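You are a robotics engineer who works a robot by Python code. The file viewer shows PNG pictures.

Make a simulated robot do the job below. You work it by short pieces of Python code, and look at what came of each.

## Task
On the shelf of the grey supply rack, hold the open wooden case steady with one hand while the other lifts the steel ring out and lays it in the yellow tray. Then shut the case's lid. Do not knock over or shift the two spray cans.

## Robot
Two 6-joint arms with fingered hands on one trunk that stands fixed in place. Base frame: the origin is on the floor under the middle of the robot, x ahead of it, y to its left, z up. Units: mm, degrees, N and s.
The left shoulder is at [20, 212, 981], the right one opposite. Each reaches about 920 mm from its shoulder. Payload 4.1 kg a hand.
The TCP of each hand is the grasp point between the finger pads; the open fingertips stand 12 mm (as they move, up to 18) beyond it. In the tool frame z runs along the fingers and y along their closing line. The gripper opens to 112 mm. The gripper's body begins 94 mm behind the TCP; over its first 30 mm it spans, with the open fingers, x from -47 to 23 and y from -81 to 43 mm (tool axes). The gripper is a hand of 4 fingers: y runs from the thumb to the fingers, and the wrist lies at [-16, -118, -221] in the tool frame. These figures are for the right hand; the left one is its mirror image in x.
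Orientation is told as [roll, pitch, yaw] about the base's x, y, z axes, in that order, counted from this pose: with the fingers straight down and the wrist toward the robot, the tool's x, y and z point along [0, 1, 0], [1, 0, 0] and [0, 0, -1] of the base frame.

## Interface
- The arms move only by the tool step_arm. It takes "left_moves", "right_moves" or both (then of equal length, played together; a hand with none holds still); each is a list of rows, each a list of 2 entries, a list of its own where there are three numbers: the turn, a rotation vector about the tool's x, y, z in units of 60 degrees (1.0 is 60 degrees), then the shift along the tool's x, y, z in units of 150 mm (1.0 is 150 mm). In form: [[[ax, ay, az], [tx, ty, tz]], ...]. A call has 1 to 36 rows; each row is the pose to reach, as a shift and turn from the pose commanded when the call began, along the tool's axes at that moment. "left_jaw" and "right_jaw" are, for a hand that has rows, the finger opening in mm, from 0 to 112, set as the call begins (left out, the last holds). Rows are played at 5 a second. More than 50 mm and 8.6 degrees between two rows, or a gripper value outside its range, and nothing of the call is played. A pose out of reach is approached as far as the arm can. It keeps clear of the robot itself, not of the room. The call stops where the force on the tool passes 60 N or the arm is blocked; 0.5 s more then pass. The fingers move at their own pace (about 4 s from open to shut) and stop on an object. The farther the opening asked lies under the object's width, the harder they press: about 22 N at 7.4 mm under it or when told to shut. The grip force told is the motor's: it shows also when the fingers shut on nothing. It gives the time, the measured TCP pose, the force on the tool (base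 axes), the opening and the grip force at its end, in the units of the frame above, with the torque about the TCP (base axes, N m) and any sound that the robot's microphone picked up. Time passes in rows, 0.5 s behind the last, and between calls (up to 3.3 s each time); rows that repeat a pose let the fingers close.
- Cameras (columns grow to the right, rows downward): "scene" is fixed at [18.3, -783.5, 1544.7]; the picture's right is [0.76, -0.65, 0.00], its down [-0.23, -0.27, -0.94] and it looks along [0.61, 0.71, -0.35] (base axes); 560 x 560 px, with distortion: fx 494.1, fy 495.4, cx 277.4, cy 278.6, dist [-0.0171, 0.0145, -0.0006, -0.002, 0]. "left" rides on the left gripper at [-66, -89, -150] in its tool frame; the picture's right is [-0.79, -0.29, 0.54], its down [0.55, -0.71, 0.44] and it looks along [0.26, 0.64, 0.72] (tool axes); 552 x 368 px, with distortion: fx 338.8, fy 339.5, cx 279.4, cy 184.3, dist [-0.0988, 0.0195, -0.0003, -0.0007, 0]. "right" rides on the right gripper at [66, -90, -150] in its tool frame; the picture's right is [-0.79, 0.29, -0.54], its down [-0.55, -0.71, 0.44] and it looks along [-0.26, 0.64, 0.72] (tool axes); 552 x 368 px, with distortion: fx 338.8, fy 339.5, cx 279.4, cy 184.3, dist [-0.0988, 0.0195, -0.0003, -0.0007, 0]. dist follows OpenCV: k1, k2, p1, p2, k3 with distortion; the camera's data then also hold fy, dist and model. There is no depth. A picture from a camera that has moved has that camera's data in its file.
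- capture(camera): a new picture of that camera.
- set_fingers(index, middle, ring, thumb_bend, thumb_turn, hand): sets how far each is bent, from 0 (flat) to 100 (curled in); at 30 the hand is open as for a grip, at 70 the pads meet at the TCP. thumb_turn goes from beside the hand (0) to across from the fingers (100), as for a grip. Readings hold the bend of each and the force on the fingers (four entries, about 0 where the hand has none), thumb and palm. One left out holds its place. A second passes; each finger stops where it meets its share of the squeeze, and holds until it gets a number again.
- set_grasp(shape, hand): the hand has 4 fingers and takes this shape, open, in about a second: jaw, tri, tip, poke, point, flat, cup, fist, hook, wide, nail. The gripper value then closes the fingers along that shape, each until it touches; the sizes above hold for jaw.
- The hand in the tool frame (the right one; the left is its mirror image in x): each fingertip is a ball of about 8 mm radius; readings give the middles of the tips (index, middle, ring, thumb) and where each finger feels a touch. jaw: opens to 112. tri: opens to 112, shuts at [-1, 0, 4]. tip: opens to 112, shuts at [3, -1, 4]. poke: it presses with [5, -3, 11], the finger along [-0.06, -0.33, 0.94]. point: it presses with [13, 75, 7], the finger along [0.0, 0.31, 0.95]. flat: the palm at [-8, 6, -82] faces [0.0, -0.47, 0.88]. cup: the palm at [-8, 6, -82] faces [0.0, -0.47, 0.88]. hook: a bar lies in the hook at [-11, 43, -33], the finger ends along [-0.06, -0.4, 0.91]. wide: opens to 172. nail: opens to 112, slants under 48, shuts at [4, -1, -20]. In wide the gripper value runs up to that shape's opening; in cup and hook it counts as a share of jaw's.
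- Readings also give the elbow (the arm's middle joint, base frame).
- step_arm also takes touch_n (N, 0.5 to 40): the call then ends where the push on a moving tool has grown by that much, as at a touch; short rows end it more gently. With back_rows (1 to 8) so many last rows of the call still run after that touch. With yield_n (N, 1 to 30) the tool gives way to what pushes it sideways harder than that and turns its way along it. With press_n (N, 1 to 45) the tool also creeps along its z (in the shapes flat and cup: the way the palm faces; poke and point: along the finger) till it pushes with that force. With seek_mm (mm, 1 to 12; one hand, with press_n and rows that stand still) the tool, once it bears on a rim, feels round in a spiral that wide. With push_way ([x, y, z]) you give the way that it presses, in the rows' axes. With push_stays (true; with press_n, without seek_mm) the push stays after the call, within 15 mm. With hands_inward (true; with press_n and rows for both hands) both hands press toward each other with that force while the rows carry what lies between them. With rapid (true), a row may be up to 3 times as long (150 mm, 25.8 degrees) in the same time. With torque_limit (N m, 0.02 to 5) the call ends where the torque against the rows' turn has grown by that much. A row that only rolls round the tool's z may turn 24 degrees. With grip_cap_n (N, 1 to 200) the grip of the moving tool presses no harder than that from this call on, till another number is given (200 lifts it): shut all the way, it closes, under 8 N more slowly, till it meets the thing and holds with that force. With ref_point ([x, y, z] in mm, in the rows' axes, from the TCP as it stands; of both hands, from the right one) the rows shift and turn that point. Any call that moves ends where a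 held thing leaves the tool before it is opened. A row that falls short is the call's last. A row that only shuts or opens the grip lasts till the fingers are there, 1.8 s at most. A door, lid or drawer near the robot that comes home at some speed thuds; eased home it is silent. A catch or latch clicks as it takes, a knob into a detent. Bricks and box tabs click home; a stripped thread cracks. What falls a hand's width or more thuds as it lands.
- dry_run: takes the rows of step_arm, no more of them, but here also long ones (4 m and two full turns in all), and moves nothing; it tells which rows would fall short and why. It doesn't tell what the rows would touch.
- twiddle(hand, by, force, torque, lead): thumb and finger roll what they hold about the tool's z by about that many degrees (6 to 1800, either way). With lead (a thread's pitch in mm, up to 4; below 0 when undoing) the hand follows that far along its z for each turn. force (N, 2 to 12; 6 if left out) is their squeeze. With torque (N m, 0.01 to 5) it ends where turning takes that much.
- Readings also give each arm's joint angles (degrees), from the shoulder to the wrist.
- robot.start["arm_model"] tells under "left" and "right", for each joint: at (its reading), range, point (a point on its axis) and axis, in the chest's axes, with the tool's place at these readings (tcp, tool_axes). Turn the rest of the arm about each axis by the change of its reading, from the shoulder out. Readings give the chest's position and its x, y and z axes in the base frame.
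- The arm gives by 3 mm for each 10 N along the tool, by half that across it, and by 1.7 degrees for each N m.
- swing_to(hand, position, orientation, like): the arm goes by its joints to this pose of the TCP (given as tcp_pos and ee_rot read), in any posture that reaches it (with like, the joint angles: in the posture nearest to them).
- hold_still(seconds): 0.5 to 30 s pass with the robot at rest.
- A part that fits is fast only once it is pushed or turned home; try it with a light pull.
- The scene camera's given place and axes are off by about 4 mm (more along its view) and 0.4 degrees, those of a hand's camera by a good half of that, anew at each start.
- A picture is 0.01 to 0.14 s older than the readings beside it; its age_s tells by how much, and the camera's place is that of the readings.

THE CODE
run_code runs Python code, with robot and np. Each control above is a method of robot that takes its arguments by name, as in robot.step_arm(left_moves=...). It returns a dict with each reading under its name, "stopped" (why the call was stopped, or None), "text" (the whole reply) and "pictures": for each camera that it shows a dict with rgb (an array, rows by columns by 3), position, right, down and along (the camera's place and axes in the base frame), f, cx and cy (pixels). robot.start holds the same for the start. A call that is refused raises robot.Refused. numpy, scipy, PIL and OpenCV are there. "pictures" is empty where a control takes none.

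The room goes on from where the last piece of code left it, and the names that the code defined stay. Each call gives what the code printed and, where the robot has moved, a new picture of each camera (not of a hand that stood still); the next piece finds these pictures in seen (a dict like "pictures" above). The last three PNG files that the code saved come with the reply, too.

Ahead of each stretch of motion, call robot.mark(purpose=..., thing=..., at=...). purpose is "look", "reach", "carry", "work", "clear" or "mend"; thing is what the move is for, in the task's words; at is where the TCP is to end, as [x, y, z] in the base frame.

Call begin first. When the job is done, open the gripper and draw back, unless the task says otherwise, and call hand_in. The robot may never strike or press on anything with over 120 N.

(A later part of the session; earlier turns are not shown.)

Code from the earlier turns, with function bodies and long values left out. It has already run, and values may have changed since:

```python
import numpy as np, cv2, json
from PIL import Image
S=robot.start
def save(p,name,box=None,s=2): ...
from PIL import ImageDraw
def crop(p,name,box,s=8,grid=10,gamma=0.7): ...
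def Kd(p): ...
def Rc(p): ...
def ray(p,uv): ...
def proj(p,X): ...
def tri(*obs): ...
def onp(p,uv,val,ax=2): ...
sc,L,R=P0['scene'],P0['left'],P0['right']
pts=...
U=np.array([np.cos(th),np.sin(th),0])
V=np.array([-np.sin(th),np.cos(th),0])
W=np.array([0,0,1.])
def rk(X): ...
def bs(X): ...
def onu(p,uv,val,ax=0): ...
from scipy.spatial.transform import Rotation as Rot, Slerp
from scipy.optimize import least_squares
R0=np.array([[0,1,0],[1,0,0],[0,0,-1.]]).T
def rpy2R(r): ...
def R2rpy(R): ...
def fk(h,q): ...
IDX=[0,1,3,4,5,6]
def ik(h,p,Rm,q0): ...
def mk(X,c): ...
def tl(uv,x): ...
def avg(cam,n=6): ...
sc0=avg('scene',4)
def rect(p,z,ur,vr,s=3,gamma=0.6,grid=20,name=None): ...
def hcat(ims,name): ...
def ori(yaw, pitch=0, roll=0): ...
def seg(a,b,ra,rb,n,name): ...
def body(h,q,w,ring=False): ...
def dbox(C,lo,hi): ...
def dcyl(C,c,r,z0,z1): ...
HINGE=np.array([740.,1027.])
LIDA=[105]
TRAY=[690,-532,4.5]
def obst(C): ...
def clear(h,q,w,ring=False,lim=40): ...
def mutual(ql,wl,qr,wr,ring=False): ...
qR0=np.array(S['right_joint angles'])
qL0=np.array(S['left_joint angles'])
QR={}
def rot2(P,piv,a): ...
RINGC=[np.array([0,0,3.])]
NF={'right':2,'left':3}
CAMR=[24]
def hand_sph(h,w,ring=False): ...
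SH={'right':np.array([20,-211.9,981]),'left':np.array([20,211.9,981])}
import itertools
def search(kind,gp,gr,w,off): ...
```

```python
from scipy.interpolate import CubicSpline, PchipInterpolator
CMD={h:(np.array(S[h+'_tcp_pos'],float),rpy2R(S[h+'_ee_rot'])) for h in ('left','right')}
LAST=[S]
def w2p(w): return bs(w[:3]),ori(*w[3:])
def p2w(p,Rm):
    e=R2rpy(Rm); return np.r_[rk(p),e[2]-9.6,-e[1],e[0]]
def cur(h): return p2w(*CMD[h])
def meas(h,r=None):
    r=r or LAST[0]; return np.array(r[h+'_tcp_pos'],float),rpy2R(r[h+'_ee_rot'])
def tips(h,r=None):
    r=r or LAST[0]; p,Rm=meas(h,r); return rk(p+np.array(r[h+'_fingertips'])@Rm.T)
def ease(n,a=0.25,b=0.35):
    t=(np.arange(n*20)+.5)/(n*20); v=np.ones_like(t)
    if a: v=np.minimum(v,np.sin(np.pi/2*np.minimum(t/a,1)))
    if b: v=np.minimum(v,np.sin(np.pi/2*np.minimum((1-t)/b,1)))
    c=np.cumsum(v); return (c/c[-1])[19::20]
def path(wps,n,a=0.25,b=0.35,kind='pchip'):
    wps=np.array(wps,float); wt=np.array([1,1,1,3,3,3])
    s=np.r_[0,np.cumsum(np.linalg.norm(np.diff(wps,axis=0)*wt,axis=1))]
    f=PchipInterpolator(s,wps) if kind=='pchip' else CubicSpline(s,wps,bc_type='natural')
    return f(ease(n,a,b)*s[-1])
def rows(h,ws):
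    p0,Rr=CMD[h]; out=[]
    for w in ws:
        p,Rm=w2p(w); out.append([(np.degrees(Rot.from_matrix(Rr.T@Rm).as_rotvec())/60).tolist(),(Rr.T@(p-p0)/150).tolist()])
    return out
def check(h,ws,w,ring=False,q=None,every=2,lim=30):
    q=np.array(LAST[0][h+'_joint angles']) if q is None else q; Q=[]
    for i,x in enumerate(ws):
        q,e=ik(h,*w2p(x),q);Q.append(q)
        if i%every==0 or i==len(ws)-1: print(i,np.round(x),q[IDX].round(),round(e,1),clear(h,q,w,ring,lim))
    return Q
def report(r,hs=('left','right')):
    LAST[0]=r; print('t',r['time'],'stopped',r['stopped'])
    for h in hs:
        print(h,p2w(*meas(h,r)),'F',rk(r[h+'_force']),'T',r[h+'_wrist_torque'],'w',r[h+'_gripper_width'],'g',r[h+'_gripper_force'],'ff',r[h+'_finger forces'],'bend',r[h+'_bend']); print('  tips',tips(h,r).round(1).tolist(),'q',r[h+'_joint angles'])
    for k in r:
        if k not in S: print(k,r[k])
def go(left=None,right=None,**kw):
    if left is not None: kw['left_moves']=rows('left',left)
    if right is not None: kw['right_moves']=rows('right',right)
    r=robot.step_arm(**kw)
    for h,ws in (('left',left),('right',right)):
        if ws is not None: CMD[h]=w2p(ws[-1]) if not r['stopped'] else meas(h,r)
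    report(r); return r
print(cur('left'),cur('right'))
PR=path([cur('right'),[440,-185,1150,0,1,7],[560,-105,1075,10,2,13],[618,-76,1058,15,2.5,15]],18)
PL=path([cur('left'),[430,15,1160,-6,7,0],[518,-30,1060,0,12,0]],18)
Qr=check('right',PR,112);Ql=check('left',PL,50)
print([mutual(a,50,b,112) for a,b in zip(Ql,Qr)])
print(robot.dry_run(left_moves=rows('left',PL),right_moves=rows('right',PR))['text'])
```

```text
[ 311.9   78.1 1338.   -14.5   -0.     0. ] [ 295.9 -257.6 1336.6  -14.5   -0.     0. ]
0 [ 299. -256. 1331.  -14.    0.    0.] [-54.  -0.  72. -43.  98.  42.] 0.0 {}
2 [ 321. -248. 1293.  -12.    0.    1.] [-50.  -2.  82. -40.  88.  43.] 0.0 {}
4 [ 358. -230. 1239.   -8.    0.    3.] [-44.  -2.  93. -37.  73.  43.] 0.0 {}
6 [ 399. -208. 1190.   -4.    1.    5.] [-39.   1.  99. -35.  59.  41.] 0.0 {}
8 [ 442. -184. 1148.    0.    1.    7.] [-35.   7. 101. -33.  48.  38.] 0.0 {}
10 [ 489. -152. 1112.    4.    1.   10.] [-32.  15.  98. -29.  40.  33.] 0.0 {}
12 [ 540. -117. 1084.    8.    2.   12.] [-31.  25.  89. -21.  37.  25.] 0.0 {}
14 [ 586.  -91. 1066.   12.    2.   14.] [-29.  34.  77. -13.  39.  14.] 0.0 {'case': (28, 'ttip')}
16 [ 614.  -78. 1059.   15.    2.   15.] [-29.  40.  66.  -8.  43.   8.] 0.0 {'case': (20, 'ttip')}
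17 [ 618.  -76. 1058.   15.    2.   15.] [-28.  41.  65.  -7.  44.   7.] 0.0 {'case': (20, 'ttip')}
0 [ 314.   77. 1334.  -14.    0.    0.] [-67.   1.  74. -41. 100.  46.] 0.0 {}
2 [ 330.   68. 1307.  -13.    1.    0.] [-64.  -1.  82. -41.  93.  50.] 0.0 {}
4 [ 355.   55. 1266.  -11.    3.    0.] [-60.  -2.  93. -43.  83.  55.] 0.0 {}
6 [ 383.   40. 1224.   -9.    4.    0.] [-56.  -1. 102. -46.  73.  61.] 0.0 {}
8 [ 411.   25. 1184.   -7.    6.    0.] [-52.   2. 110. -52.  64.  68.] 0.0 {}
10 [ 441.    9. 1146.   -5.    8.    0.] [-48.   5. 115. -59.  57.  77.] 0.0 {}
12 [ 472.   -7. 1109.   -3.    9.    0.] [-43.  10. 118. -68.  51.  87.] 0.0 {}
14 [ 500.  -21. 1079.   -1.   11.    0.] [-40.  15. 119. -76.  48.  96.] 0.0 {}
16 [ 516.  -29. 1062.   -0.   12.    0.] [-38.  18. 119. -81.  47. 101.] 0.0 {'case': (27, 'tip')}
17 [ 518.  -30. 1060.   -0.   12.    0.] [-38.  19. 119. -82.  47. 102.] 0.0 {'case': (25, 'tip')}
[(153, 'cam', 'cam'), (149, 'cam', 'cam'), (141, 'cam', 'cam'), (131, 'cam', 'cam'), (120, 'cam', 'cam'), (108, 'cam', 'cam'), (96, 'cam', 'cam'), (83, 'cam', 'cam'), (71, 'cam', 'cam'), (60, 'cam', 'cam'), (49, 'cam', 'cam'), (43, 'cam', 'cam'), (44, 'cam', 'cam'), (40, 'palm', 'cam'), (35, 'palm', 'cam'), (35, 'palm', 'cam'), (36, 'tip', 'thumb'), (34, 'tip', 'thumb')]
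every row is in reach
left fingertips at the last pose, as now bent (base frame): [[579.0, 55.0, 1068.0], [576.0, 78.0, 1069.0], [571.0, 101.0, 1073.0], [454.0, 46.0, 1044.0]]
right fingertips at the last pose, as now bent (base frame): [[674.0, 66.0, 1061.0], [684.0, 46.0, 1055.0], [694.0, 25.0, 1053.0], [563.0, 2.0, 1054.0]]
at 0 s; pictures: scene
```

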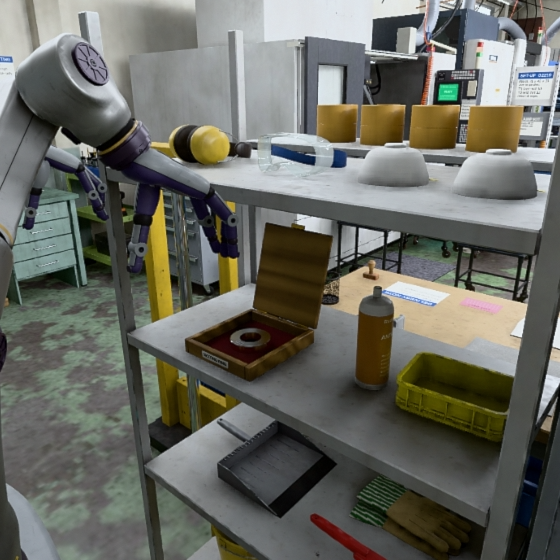

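```python
robot.mark(purpose='reach',thing='wooden case (left hand) and steel ring (right hand)',at=bs([620,-75,1058]).round().tolist())
r=robot.set_grasp(shape='tri',hand='right'); report(r,['right']); print(r['right_fingertips'])
PR=path([cur('right'),[440,-185,1150,4,1,7],[560,-105,1075,16,2,13],[620,-75,1058,22,2.5,15]],18)
PL=path([cur('left'),[430,17,1160,-6,7,0],[518,-27,1060,0,12,0]],18)
r=go(PL,PR,left_jaw=42)
```

```text
t 0.9 stopped None
right [ 295.9 -257.6 1336.6  -14.5   -0.     0. ] F [-0.2  1.6  0.8] T [-0.03, -0.03, 0.02] w 111.4 g 0.0 ff [0.0, 0.1, 0.0, 0.0, 0.0, 0.0] bend [30.0, 30.0, 90.0, 30.0, 97.0]
  tips [[359.5, -262.0, 1332.4], [355.2, -284.9, 1333.3], [270.8, -278.8, 1373.6], [233.5, -241.4, 1334.4]] q [-54.9, 0.3, 0.0, 69.6, -43.3, 100.1, 41.1]
[[11.6, 62.7, 4.2], [-11.6, 64.3, 3.3], [-26.9, -19.0, -37.0], [0.0, -64.4, 2.2]]
t 5.0 stopped None
left [ 517.3  -27.2 1058.9   -0.2   11.7    0. ] F [0.2 0.2 0.6] T [0.02, 0.01, 0.0] w 43.0 g 0.0 ff [0.0, 0.1, 0.0, 0.0, 0.1, 0.1] bend [55.0, 55.0, 55.0, 55.0, 100.0]
  tips [[545.4, -35.9, 1060.8], [546.1, -16.1, 1061.2], [546.9, 3.4, 1064.6], [489.3, -27.3, 1050.0]] q [-37.6, 18.5, 0.0, 119.2, -81.5, 46.9, 101.0]
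right [ 620.1  -77.1 1058.2   22.     2.7   14.9] F [ 0.4  0.5 -0.1] T [0.01, -0.02, -0.01] w 111.4 g 0.0 ff [0.0, 0.0, 0.0, 0.0, 0.1, 0.1] bend [30.0, 30.0, 94.0, 30.0, 97.0]
  tips [[673.6, -42.2, 1060.1], [683.8, -62.5, 1055.1], [612.9, -121.0, 1094.1], [560.4, -100.6, 1053.0]] q [-27.0, 43.7, 0.0, 57.1, 0.0, 49.8, -4.7]
left joints allow a turn about the tool's z of [40.0, -40.0]
right joints allow a turn about the tool's z of [50.0, -30.0]
at 5 s; pictures: scene, right, left
```

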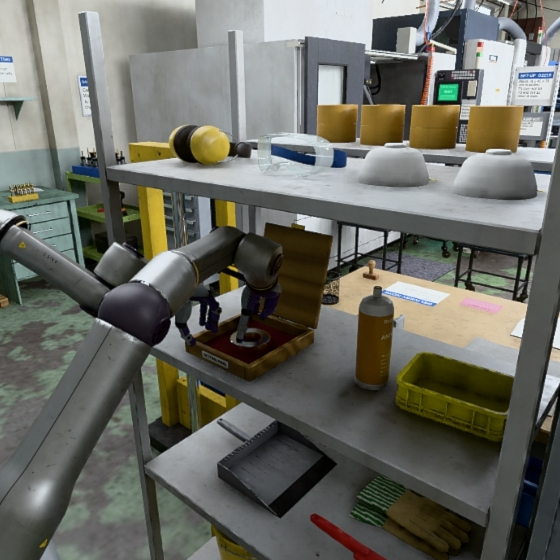

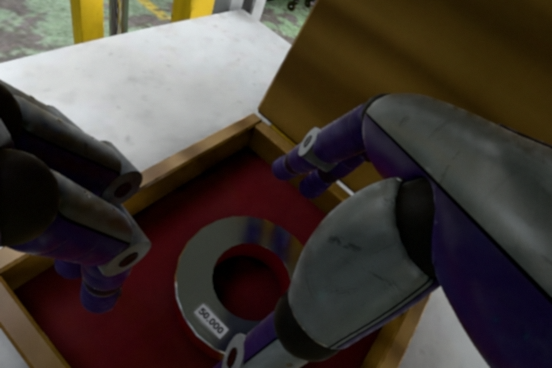

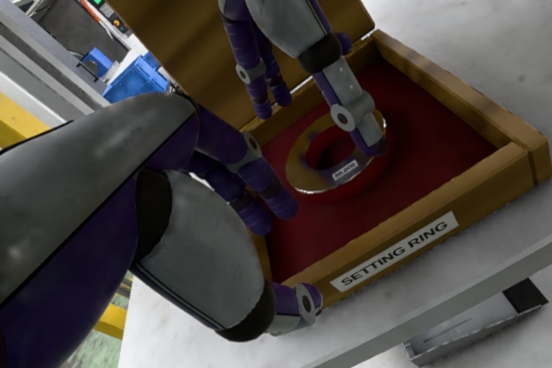

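```python
S={**S,'left joints allow a turn about the tool\'s z of':0,'right joints allow a turn about the tool\'s z of':0}
L1=avg('left',4);R1=avg('right',4);sc1=avg('scene',3)
crop(L1,'a.png',(230,20,552,310),s=4.5,gamma=0.55)
crop(R1,'b.png',(0,100,360,368),s=4.2,gamma=0.55)
hcat([rect(p,1019,(500,760),(-190,45),s=3.2) for p in (L1,R1)],'c.png')
print(rk(L1['position']),rk(R1['position']))
```

```text
[ 400.1  -92.9 1188.7] [ 520.   -88.9 1215.9]
at 5 s; pictures: a.png, b.png, c.png
```

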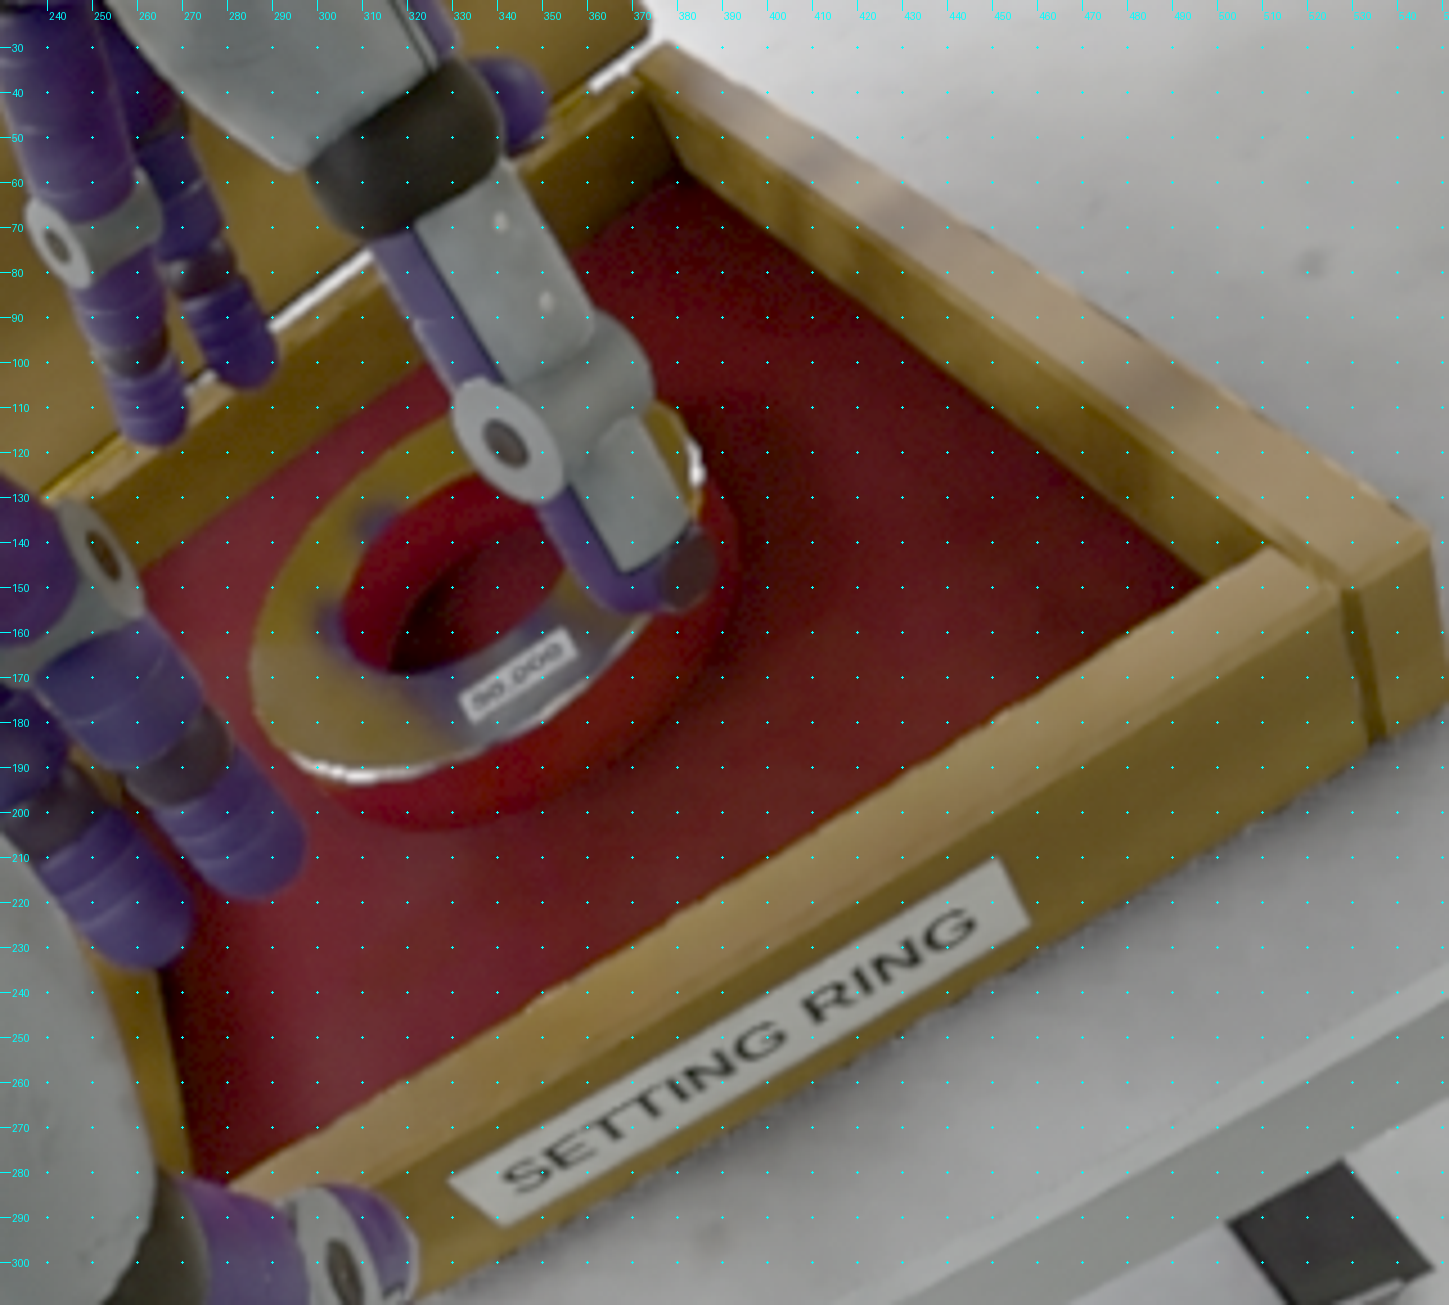

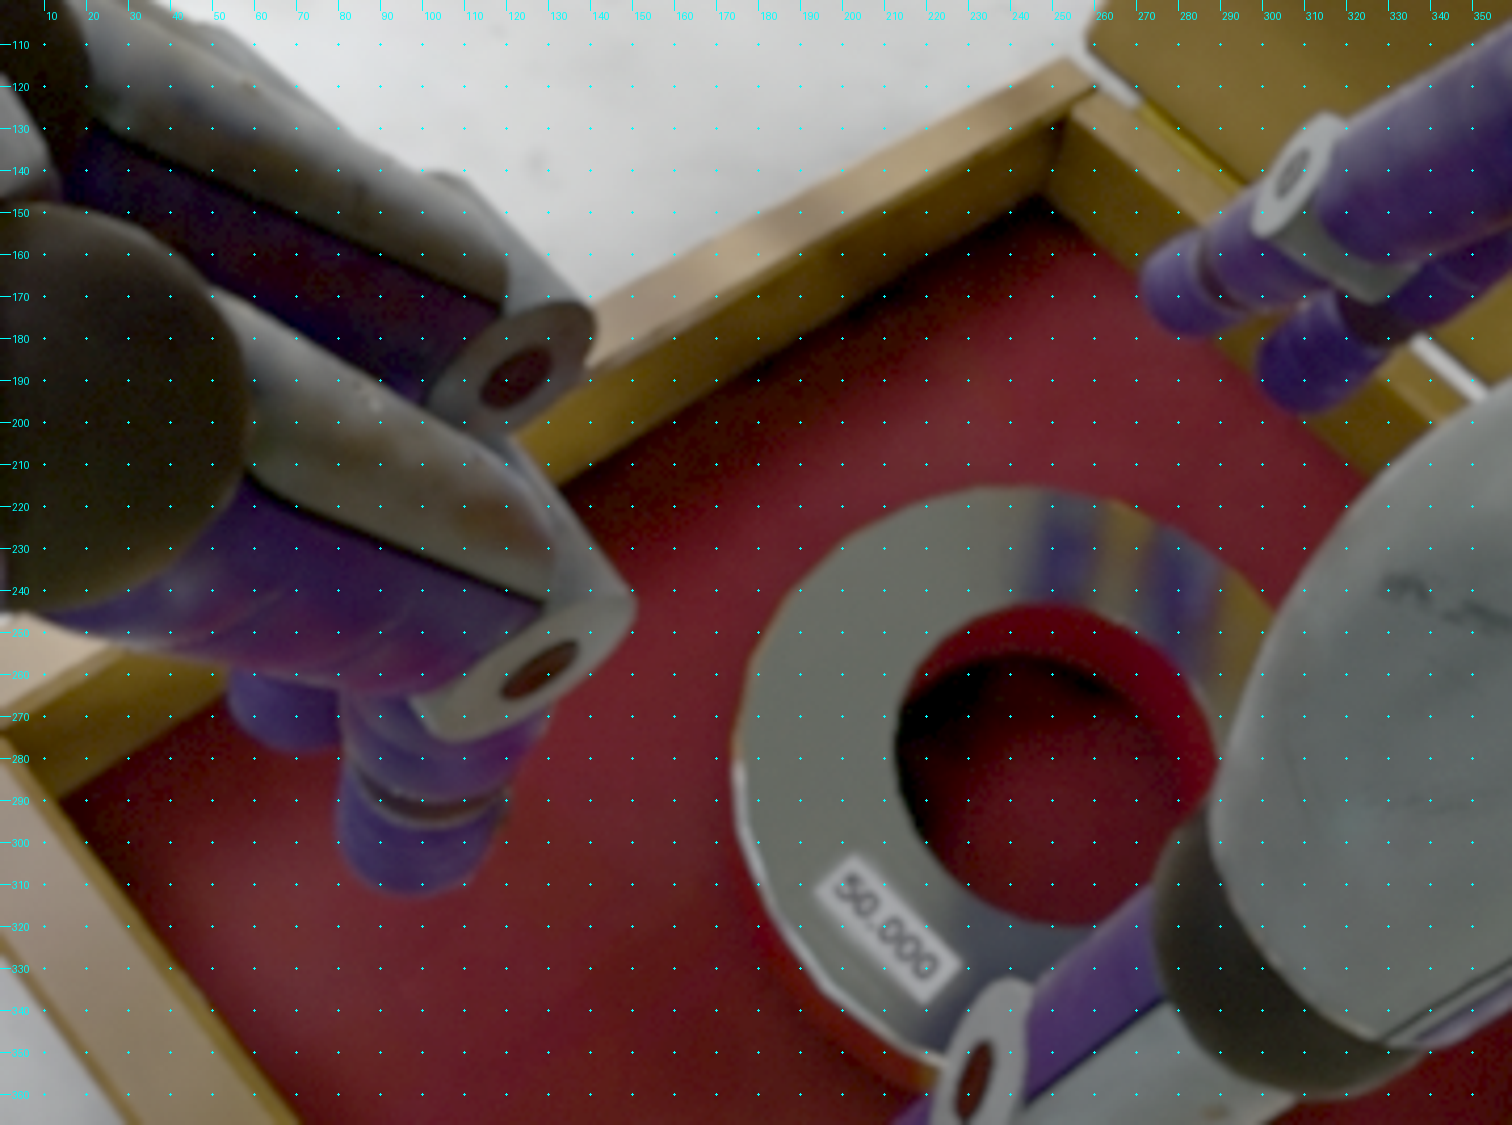

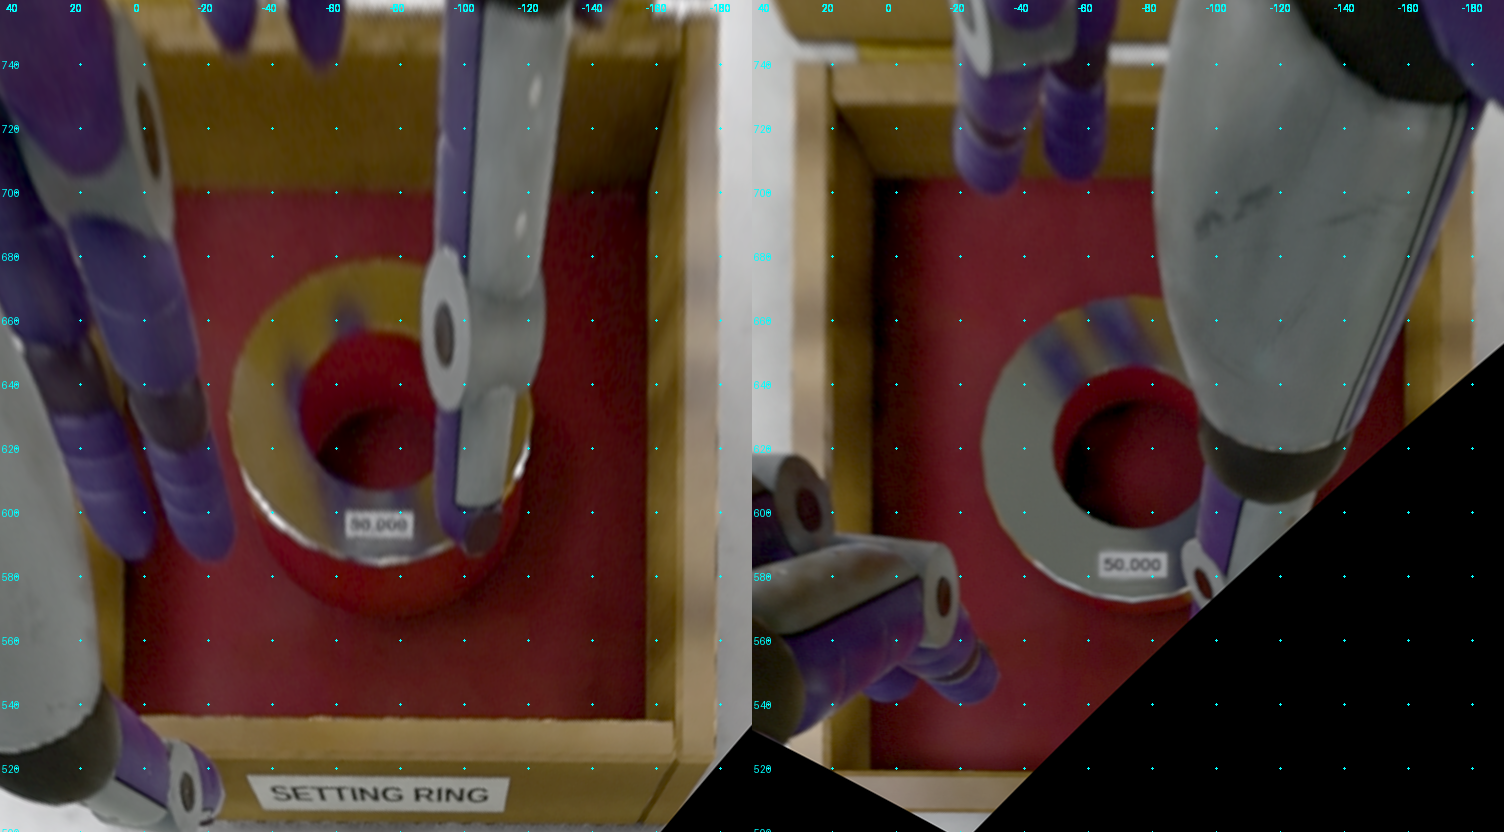

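```python
r1=LAST[0]
PICS={'s0':(sc,'scene',None),'L0':(L,'left',meas('left',S)),'R0':(R,'right',meas('right',S)),'L1':(L1,'left',meas('left',r1)),'R1':(R1,'right',meas('right',r1))}
OBS=[]
nm={id(sc):'s0',id(L):'L0',id(R):'R0'}
for k,o in pts.items():
    if k.startswith('lid'): continue
    for p,uv in o: OBS.append((nm[id(p)],k,uv,0.8))
OBS+=[('L1','BRtop',(378,28.7),.7),('L1','FRtop',(547.5,138.5),.8),('L1','BRin',(372,39.5),1.2),('L1','BRfelt',(381,58),1),('L1','FRin',(513,139.5),1.2),
      ('R1','BLtop',(253.5,113),.7),('R1','BLin',(253,126),1.2),('R1','BLfelt',(246.5,146),1),('R1','FLfelt',(13,290.5),1.2),('R1','FLin',(-1,274),1.5)]
OBS+=[('L1','ring',tuple(proj(L1,bs([631.5,-74,1019]))[0]),.6),('R1','ring',tuple(proj(R1,bs([620.2,-74.3,1019]))[0]),.6)]
TR=tips('right',r1);TL=tips('left',r1);TR0=tips('right',S);TL0=tips('left',S)
OBS+=[('L1',TR[0],(262.5,109.5),1.5),('L1',TR[1],(282.5,97.5),1.5),('R1',TR[0],(283.5,167.5),1.5),('R1',TR[1],(311,186),1.5),('R1',TL[0],(98,294),2.5),
      ('L1',TL[0],(284.5,207),1.5),('L1',TL[1],(260,223),1.5),('L0',TL0[0],(272.5,163.5),1.5),('L0',TL0[1],(247,182.5),1.5),
      ('s0',TR0[0],(215.5,247),1.2),('s0',TR0[1],(224.5,251),1.2),('s0',TR0[2],(232,252.3),1.2),('s0',TR0[3],(134,265.5),1.2)]
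for pk,k,uv,s in OBS:
    if not isinstance(k,str): print(pk,proj(PICS[pk][0],bs(k))[0]-uv)
def corr(p,cam6,pose=None,n6=None):
    Rm=Rc(p).T; pos=np.array(p['position'])+Rm@cam6[:3]; Rm=Rm@Rot.from_rotvec(np.radians(cam6[3:])).as_matrix()
    if pose is not None:
        D=Rot.from_rotvec(np.radians(n6[3:])).as_matrix(); pos=pose[0]+D@(pos-pose[0])+n6[:3]; Rm=D@Rm
    q=dict(p);q.update(position=pos,right=Rm[:,0],down=Rm[:,1],along=Rm[:,2]);return q
def model(m):
    uc,vc,yaw,D,Wd,t,z0,z1,zf,ru,rv,rz=m; c,s=np.cos(np.radians(yaw)),np.sin(np.radians(yaw)); o={}
    for n,(a,b) in dict(FR=(-1,-1),FL=(-1,1),BL=(1,1),BR=(1,-1)).items():
        for k,(d,z) in dict(top=(0,z1),bot=(0,z0),felt=(t,zf)).items():
            x,y=a*(D/2-d),b*(Wd/2-d);o[n+k]=[uc+c*x-s*y,vc+s*x+c*y,z]
        o[n+'in']=o[n+'felt'][:2]+[z1]
    o['ring']=[ru,rv,rz];return o
CAMS=['scene','left','right'];HP=[k for k in PICS if PICS[k][2] is not None]
def unpack(x):
    cam={c:x[12+6*i:18+6*i] for i,c in enumerate(CAMS)};nz={k:x[30+6*i:36+6*i] for i,k in enumerate(HP)}
    return cam,nz,{k:corr(p,cam[c],po,nz.get(k)) for k,(p,c,po) in PICS.items()}
def res(x):
    cam,nz,PP=unpack(x);M=model(x[:12]);e=[]
    for pk,k,uv,s in OBS: e+=list((proj(PP[pk],bs(M[k] if isinstance(k,str) else k))[0]-uv)/s)
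    for c in CAMS: e+=list(cam[c]/(np.array([4,4,6,.4,.4,.4]) if c=='scene' else np.array([2.2,2.2,3,.25,.25,.25])))
    for k in HP: e+=list(nz[k]/np.array([.6,.6,.6,.15,.15,.15]))
    return np.array(e)
x0=np.r_[627,-74,0,220,198,11,993,1025.5,1001,626,-74,1019,np.zeros(18+6*len(HP))]
sol=least_squares(res,x0,loss='soft_l1');np.set_printoptions(precision=2)
sd=np.sqrt(np.diag(np.linalg.inv(sol.jac.T@sol.jac)))
print(sol.x[:12],sd[:12],sol.cost);CAM,NZ,PP=unpack(sol.x);print(CAM,NZ);print(res(sol.x)[:2*len(OBS)].round(1));np.set_printoptions(precision=1)
print('ring bottom near', onu(PP['L1'],tuple(proj(L1,bs([567.5,-75,1019]))[0]),sol.x[9]-47.5,0),'hole bottom far',onu(PP['L1'],tuple(proj(L1,bs([632.5,-76,1019]))[0]),sol.x[9]+25,0),onu(PP['R1'],tuple(proj(R1,bs([635.5,-76,1019]))[0]),sol.x[9]+25,0))
```

```text
L1 [2.1 2.6]
L1 [ 1.4 -0.1]
R1 [2.6 0.8]
R1 [ 3.3 -0.6]
R1 [ 5.3 -2.7]
L1 [1.6 5.5]
L1 [-0.3  5.8]
L0 [0.8 2.3]
L0 [0.5 1.6]
s0 [-0.   0.2]
s0 [-0.2 -0.7]
s0 [ 0.1 -0.4]
s0 [-0.4 -0.9]
[ 619.78  -75.54   -0.14  217.29  196.85   11.26 1000.4  1030.46 1006.69  619.18  -75.43 1024.99] [1.45 0.72 0.21 1.36 1.1  0.4  1.87 1.53 1.92 1.42 0.64 1.63] 16.68476919722024
{'scene': array([ 1.74,  2.18,  3.63,  0.23, -0.26,  0.34]), 'left': array([ 0.04,  1.67, -3.83, -0.05,  0.21, -0.24]), 'right': array([ 0.95, -0.11,  3.03, -0.11,  0.16, -0.11])} {'L0': array([ 0.18, -0.07,  0.15, -0.05, -0.01,  0.04]), 'R0': array([-0.18, -0.1 , -0.1 , -0.03,  0.09, -0.04]), 'L1': array([-0.33,  0.04, -0.19, -0.03,  0.02, -0.03]), 'R1': array([ 0.2 ,  0.15,  0.1 ,  0.01, -0.06,  0.01])}
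[-0.7 -0.2 -0.7 -1.2 -1.2  1.8 -0.5 -0.1  0.6 -0.   0.1  0.1 -0.1  0.1 -1.3  1.1 -0.1  0.   0.5 -0.4  0.1 -0.3  0.7  1.1 -0.3 -0.   0.  -0.2 -0.2  0.2  0.3
  0.4  0.1 -0.  -0.1 -0.7  1.1 -0.6 -0.8  0.3 -0.1 -0.2  0.4 -0.5  1.4 -0.2 -0.   0.1 -0.5  0.   1.  -0.2  0.1 -0.9  0.1  0.7  0.8  0.   0.3  0.1 -0.4 -0.1
  0.7  0.6  0.2 -1.   0.1  0.3  0.8 -0.4 -0.8 -0.3 -0.1  0.9 -1.   0.9 -0.   0.  -0.  -0.6  0.5  0.8  0.4 -0.   0.6  0.1 -0.1  0.1]
ring bottom near [ 571.7  -74.9 1010.6] hole bottom far [ 644.2  -75.6 1007.5] [ 644.2  -76.2 1007.7]
at 5 s; pictures: none, as the robot has not moved
```

```python
for h in CMD: CMD[h]=meas(h)
robot.mark(purpose='reach',thing='wooden case (left hand) and steel ring (right hand)',at=bs([517.5,-29,1022]).round().tolist())
PL=path([cur('left'),[517.5,-29,1022,0,7,0]],6)
PR=path([cur('right'),[619.5,-75.6,1032,22,2.5,15]],6)
r=go(PL,PR)
if not r['stopped'] and np.linalg.norm(r['left_force'])<4:
    robot.mark(purpose='work',thing='hold the wooden case steady',at=bs([517.5,-29,1022]).round().tolist())
    r=go(left=[cur('left')],left_jaw=0,grip_cap_n=15)
```

```text
t 6.6 stopped None
left [ 516.4  -28.6 1022.2    0.3    7.7    0. ] F [-0.4  0.4 -0.2] T [-0.03, 0.02, -0.04] w 43.0 g 0.1 ff [0.0, 0.0, 0.0, 0.1, 0.0, 0.1] bend [55.0, 55.0, 55.0, 55.0, 100.0]
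  tips [[544.6, -37.1, 1022.2], [545.1, -17.3, 1022.5], [546.0, 2.2, 1025.8], [487.8, -29.0, 1015.3]] q [-35.6, 21.4, 0.0, 120.1, -80.9, 44.5, 102.3]
right [ 619.3  -74.  1033.2   21.8    2.3   15.1] F [ 0.2  0.5 -0.5] T [-0.03, -0.01, -0.02] w 111.4 g 0.0 ff [0.0, 0.0, 0.0, 0.1, 0.1, 0.1] bend [30.0, 30.0, 94.0, 30.0, 97.0]
  tips [[673.0, -39.3, 1034.7], [683.1, -59.7, 1029.6], [612.3, -117.9, 1069.2], [559.4, -97.4, 1028.5]] q [-26.4, 43.9, 0.0, 61.6, 0.6, 45.5, -5.4]
t 9.1 stopped None
left [ 516.2  -28.7 1022.2    0.1    7.6    0. ] F [ 0.7 -1.5 -0.4] T [0.03, 0.03, -0.03] w 7.6 g 14.9 ff [7.4, 3.9, 2.3, 0.1, 13.3, 0.1] bend [70.0, 69.0, 69.0, 65.0, 100.0]
  tips [[525.7, -35.3, 1018.9], [525.3, -17.6, 1018.8], [526.8, 0.7, 1022.5], [501.6, -28.0, 1017.0]] q [-35.5, 21.4, 0.0, 120.2, -80.9, 44.4, 102.2]
right [ 619.3  -73.9 1033.2   21.8    2.3   15.1] F [0.7 0.7 0.4] T [-0.01, -0.01, -0.01] w 111.4 g 0.1 ff [0.1, 0.0, 0.0, 0.0, 0.0, 0.1] bend [30.0, 30.0, 94.0, 30.0, 97.0]
  tips [[673.0, -39.2, 1034.7], [683.1, -59.6, 1029.6], [612.3, -117.8, 1069.2], [559.5, -97.3, 1028.5]] q [-26.4, 43.9, 0.0, 61.6, 0.6, 45.5, -5.4]
left_mean force [0.22, -0.05, 0.04]
left_touch [[-7.3, 3.2, 2.6], [10.7, 3.5, 3.5], [29.0, 3.7, -0.2], [-0.3, -9.4, 4.1]]
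right_mean force [0.16, -0.02, -0.15]
at 9 s; pictures: scene, right, left
```

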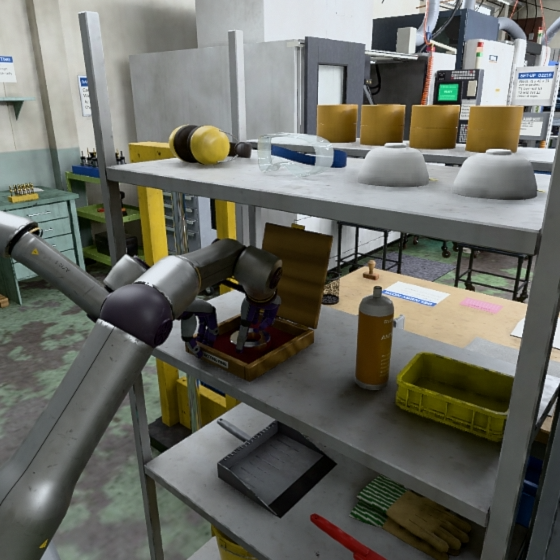

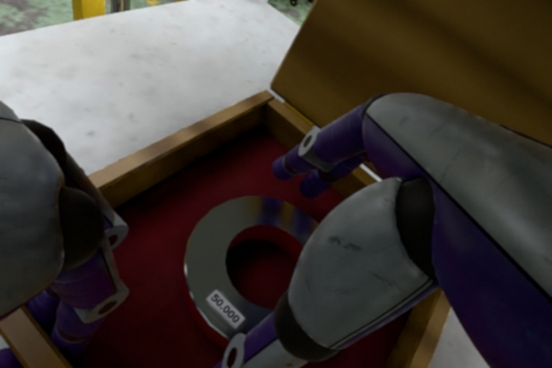

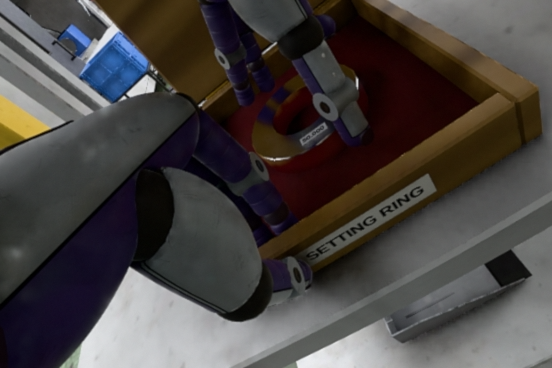

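```python
r2=LAST[0];L2=avg('left',4);R2=avg('right',4);sc2=avg('scene',3)
def shift(a,b,box):
    x0,y0,x1,y1=box
    A=cv2.cvtColor(a['rgb'],cv2.COLOR_RGB2GRAY)[y0:y1,x0:x1].astype(np.float32);B=cv2.cvtColor(b['rgb'],cv2.COLOR_RGB2GRAY)[y0:y1,x0:x1].astype(np.float32)
    M=np.eye(2,3,dtype=np.float32);cc,M=cv2.findTransformECC(A,B,M,cv2.MOTION_TRANSLATION,(3,100,1e-6),None,3);return round(cc,3),M[:,2].round(2).tolist()
print('lid shift',shift(sc0,sc2,(295,220,340,345)),'corner',shift(sc0,sc2,(225,358,290,385)))
crop(L2,'a.png',(200,0,552,300),s=4,gamma=0.55)
crop(R2,'b.png',(0,70,460,368),s=3.4,gamma=0.55)
hcat([rect(corr(p,CAM[h]),1025,(490,750),(-190,45),s=3.2) for p,h in ((L2,'left'),(R2,'right'))],'c.png')
```

```text
lid shift (0.999, [-0.019999999552965164, 0.009999999776482582]) corner (0.929, [-0.1899999976158142, 0.28999999165534973])
at 9 s; pictures: a.png, b.png, c.png
```

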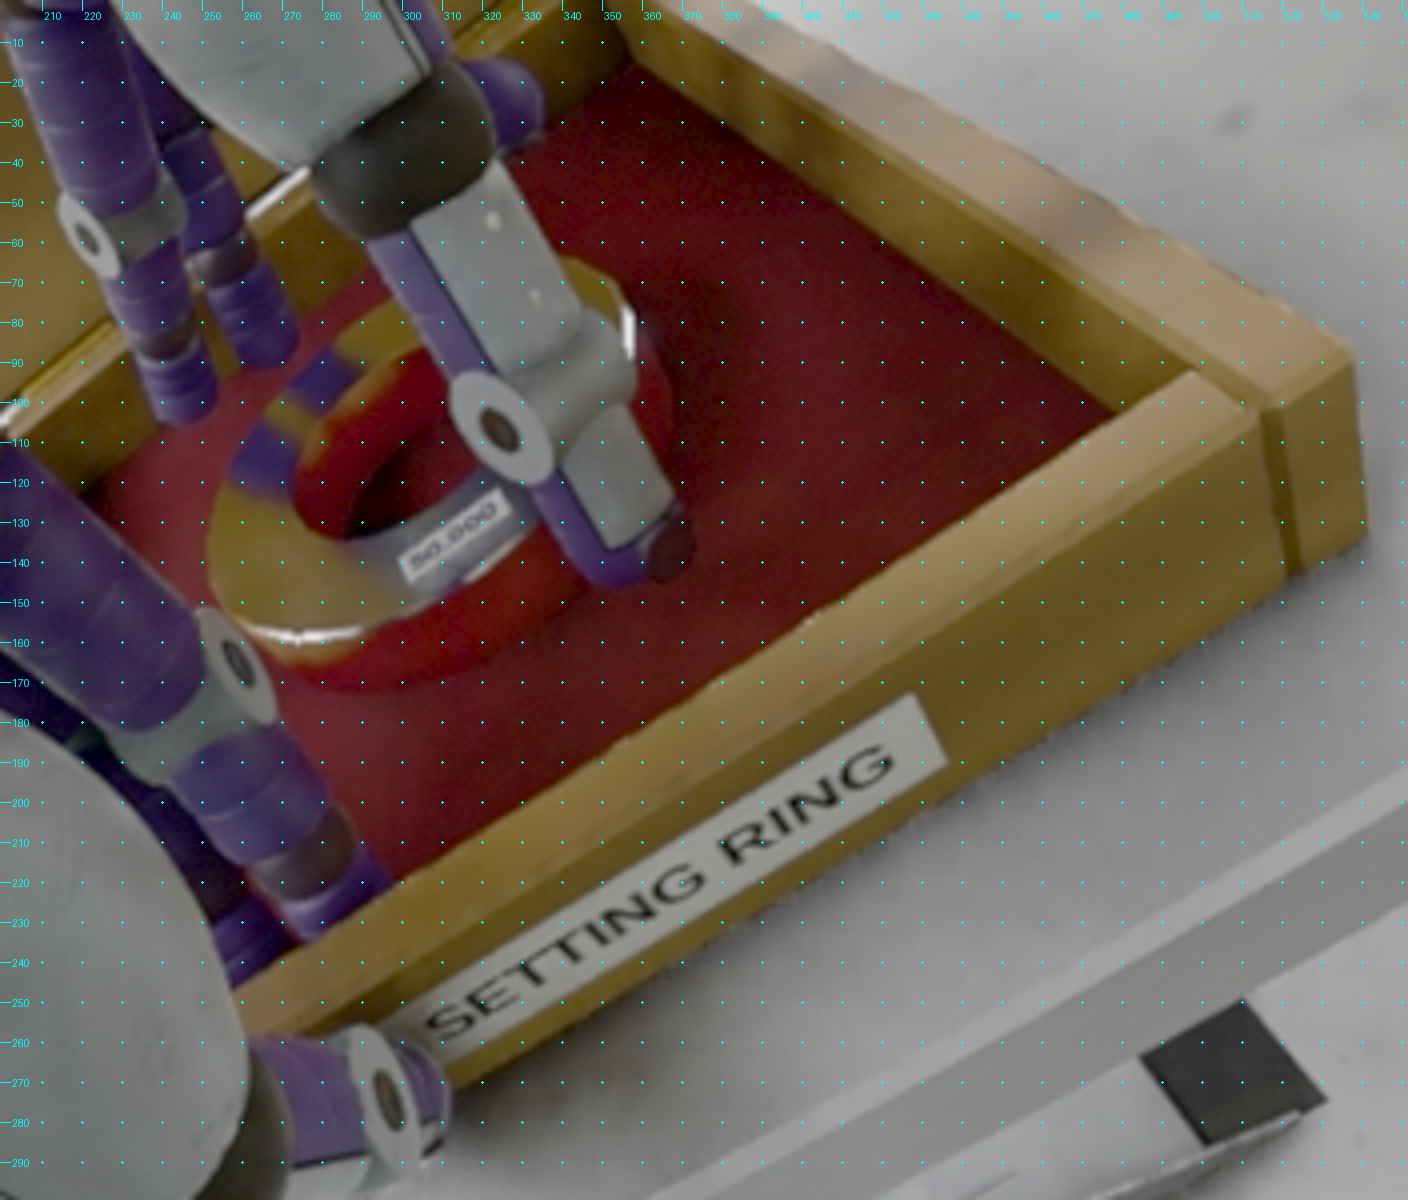

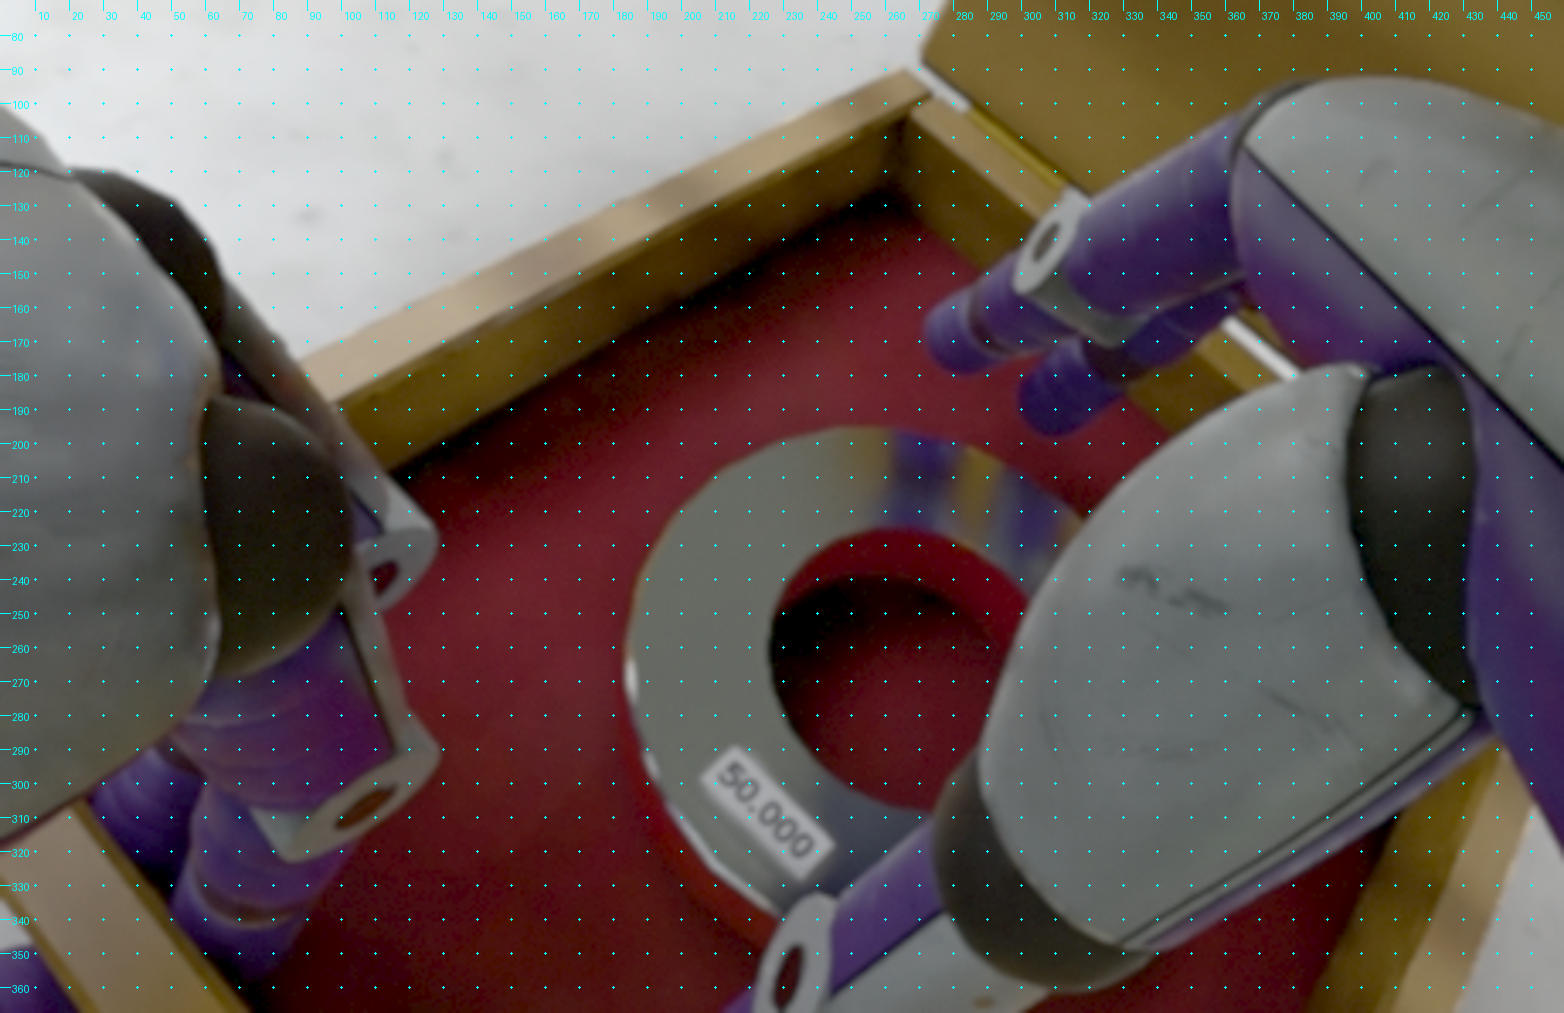

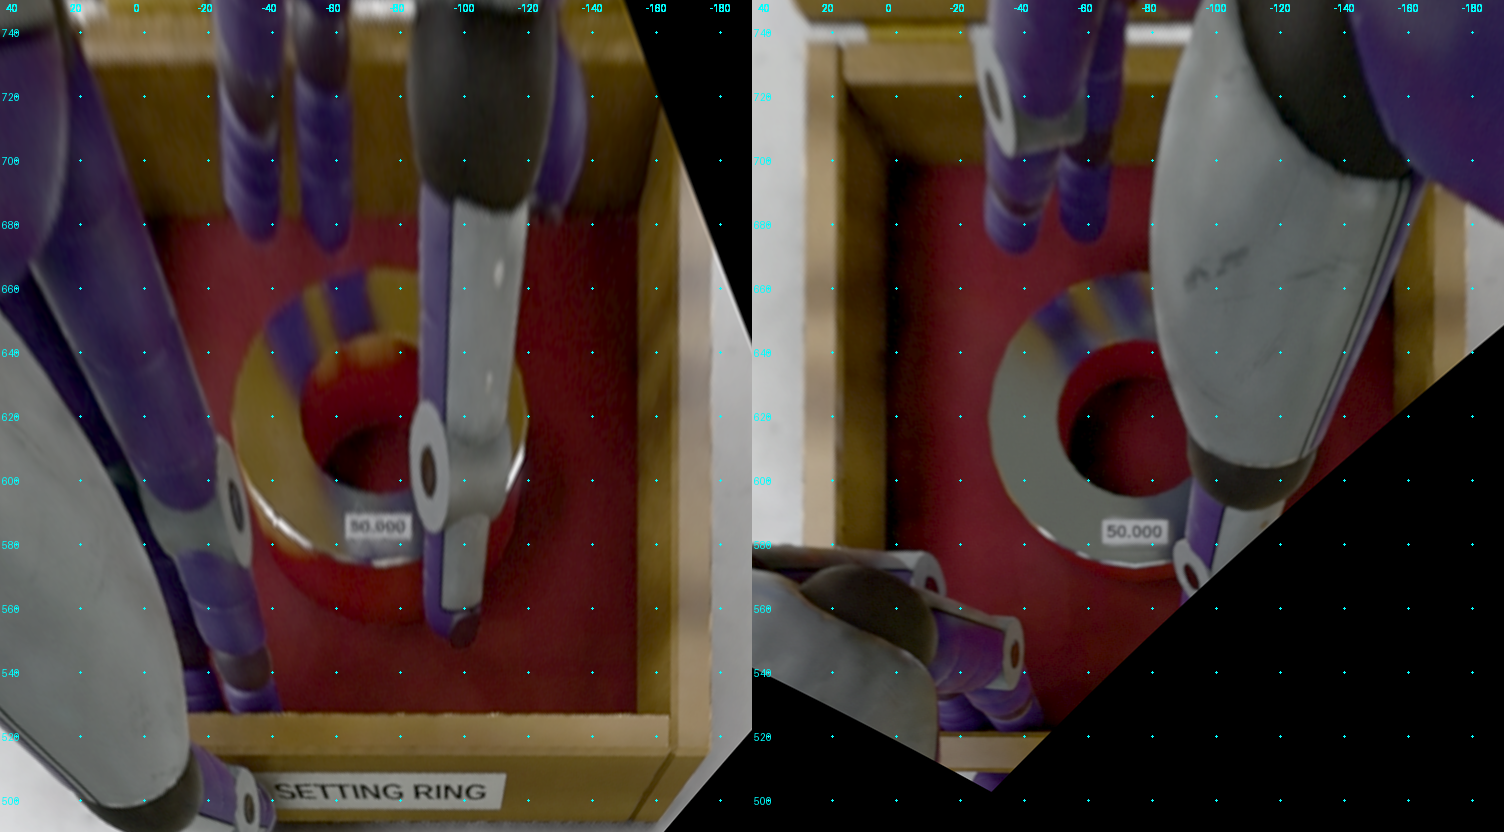

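```python
robot.mark(purpose='reach',thing='steel ring',at=bs([619,-75,1024]).round().tolist())
w=cur('right')+[-0.3,-0.6,-9,0,0,-0.5]
r=go(right=path([cur('right'),w],3))
if not r['stopped'] and np.linalg.norm(r['right_force'])<3:
    r=go(right=[w],right_jaw=70,grip_cap_n=200)
```

```text
t 10.0 stopped None
left [ 516.4  -28.7 1022.3    0.1    7.8   -0. ] F [0.9 0.3 0.6] T [0.04, 0.01, -0.07] w 6.9 g 15.2 ff [7.4, 3.9, 2.5, 0.0, 13.5, 0.0] bend [70.0, 69.0, 69.0, 65.0, 100.0]
  tips [[525.3, -35.2, 1019.5], [525.5, -17.6, 1018.9], [527.0, 0.7, 1022.6], [501.8, -28.1, 1017.1]] q [-35.5, 21.4, 0.0, 120.2, -80.9, 44.4, 102.2]
right [ 619.3  -74.8 1022.9   22.     2.4   14.6] F [-0.8 -0.2 -0.8] T [-0.01, 0.01, 0.01] w 111.4 g 0.0 ff [0.0, 0.0, 0.1, 0.1, 0.0, 0.0] bend [30.0, 30.0, 94.0, 30.0, 97.0]
  tips [[672.8, -40.0, 1024.4], [683.0, -60.3, 1019.5], [612.2, -118.5, 1059.1], [559.5, -98.4, 1018.1]] q [-26.2, 43.7, 0.0, 63.9, 0.2, 43.3, -5.6]
left_touch [[-6.6, 3.4, 2.9], [11.9, 2.9, 2.7], [29.0, 4.2, -0.1], [0.4, -8.5, 3.7]]
t 11.3 stopped None
left [ 516.4  -28.7 1022.3    0.1    7.8   -0. ] F [-0.8  0.6  0.3] T [0.0, 0.02, -0.1] w 7.3 g 15.2 ff [7.3, 3.8, 3.1, 0.1, 13.9, 0.0] bend [70.0, 69.0, 69.0, 65.0, 100.0]
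  tips [[525.3, -35.2, 1019.5], [525.5, -17.6, 1018.9], [527.0, 0.7, 1022.6], [501.8, -28.1, 1017.1]] q [-35.5, 21.4, 0.0, 120.1, -80.9, 44.4, 102.2]
right [ 618.   -73.8 1023.8   22.     2.4   14.6] F [0.  0.2 0.3] T [-0.09, 0.08, 0.02] w 83.5 g 22.3 ff [10.5, 8.7, 0.0, 0.0, 18.5, 0.0] bend [40.0, 42.0, 98.0, 40.0, 99.0]
  tips [[658.8, -44.8, 1023.6], [664.2, -65.4, 1018.8], [609.7, -120.4, 1068.4], [575.3, -89.0, 1018.6]] q [-26.3, 43.7, 0.0, 63.8, 0.1, 43.5, -5.5]
left_mean force [0.41, 0.01, -0.13]
left_touch [[-6.1, 2.9, 3.2], [10.7, 2.9, 4.0], [28.5, 4.4, -0.2], [0.6, -9.5, 3.8]]
right_mean force [-0.64, 0.22, 0.65]
right_touch [[8.0, 45.1, 1.6], [-9.5, 41.7, 5.0], None, [-1.2, -41.5, 3.2]]
at 11 s; pictures: scene, right
```

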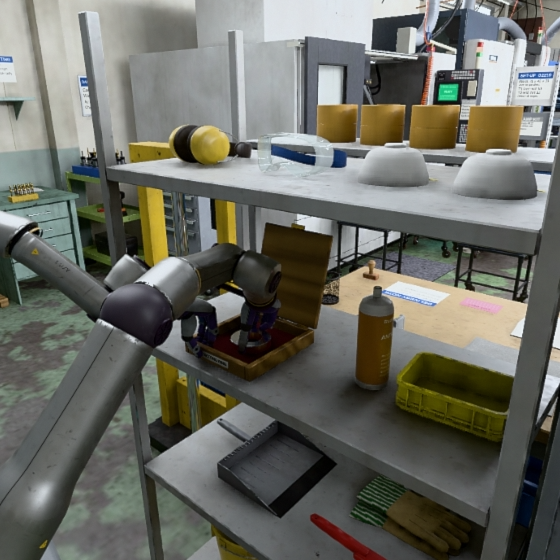

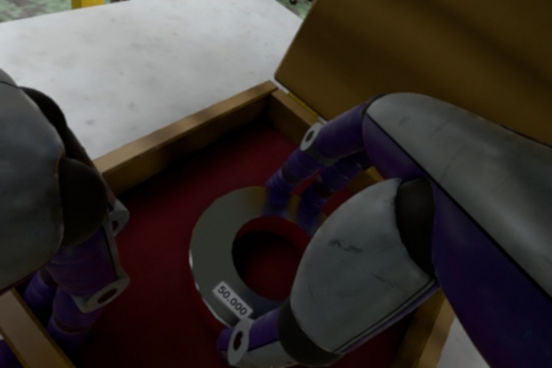

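```python
r3=LAST[0];L3=avg('left',4);R3=avg('right',4);sc3=avg('scene',3)
print(r3['right_fingertips'],r3['left_fingertips'])
crop(L3,'a.png',(220,40,400,200),s=7,gamma=0.5)
crop(R3,'b.png',(170,130,370,368),s=5,gamma=0.5)
crop(sc3,'c.png',(210,290,300,370),s=12,gamma=0.5)
```

```text
[[10.7, 48.6, 5.1], [-10.9, 45.7, 4.3], [-27.3, -23.3, -54.2], [1.0, -45.5, 3.7]] [[-6.5, 8.4, 4.0], [11.1, 8.5, 4.6], [29.4, 10.6, 1.1], [0.7, -15.2, 3.2]]
at 11 s; pictures: a.png, b.png, c.png
```

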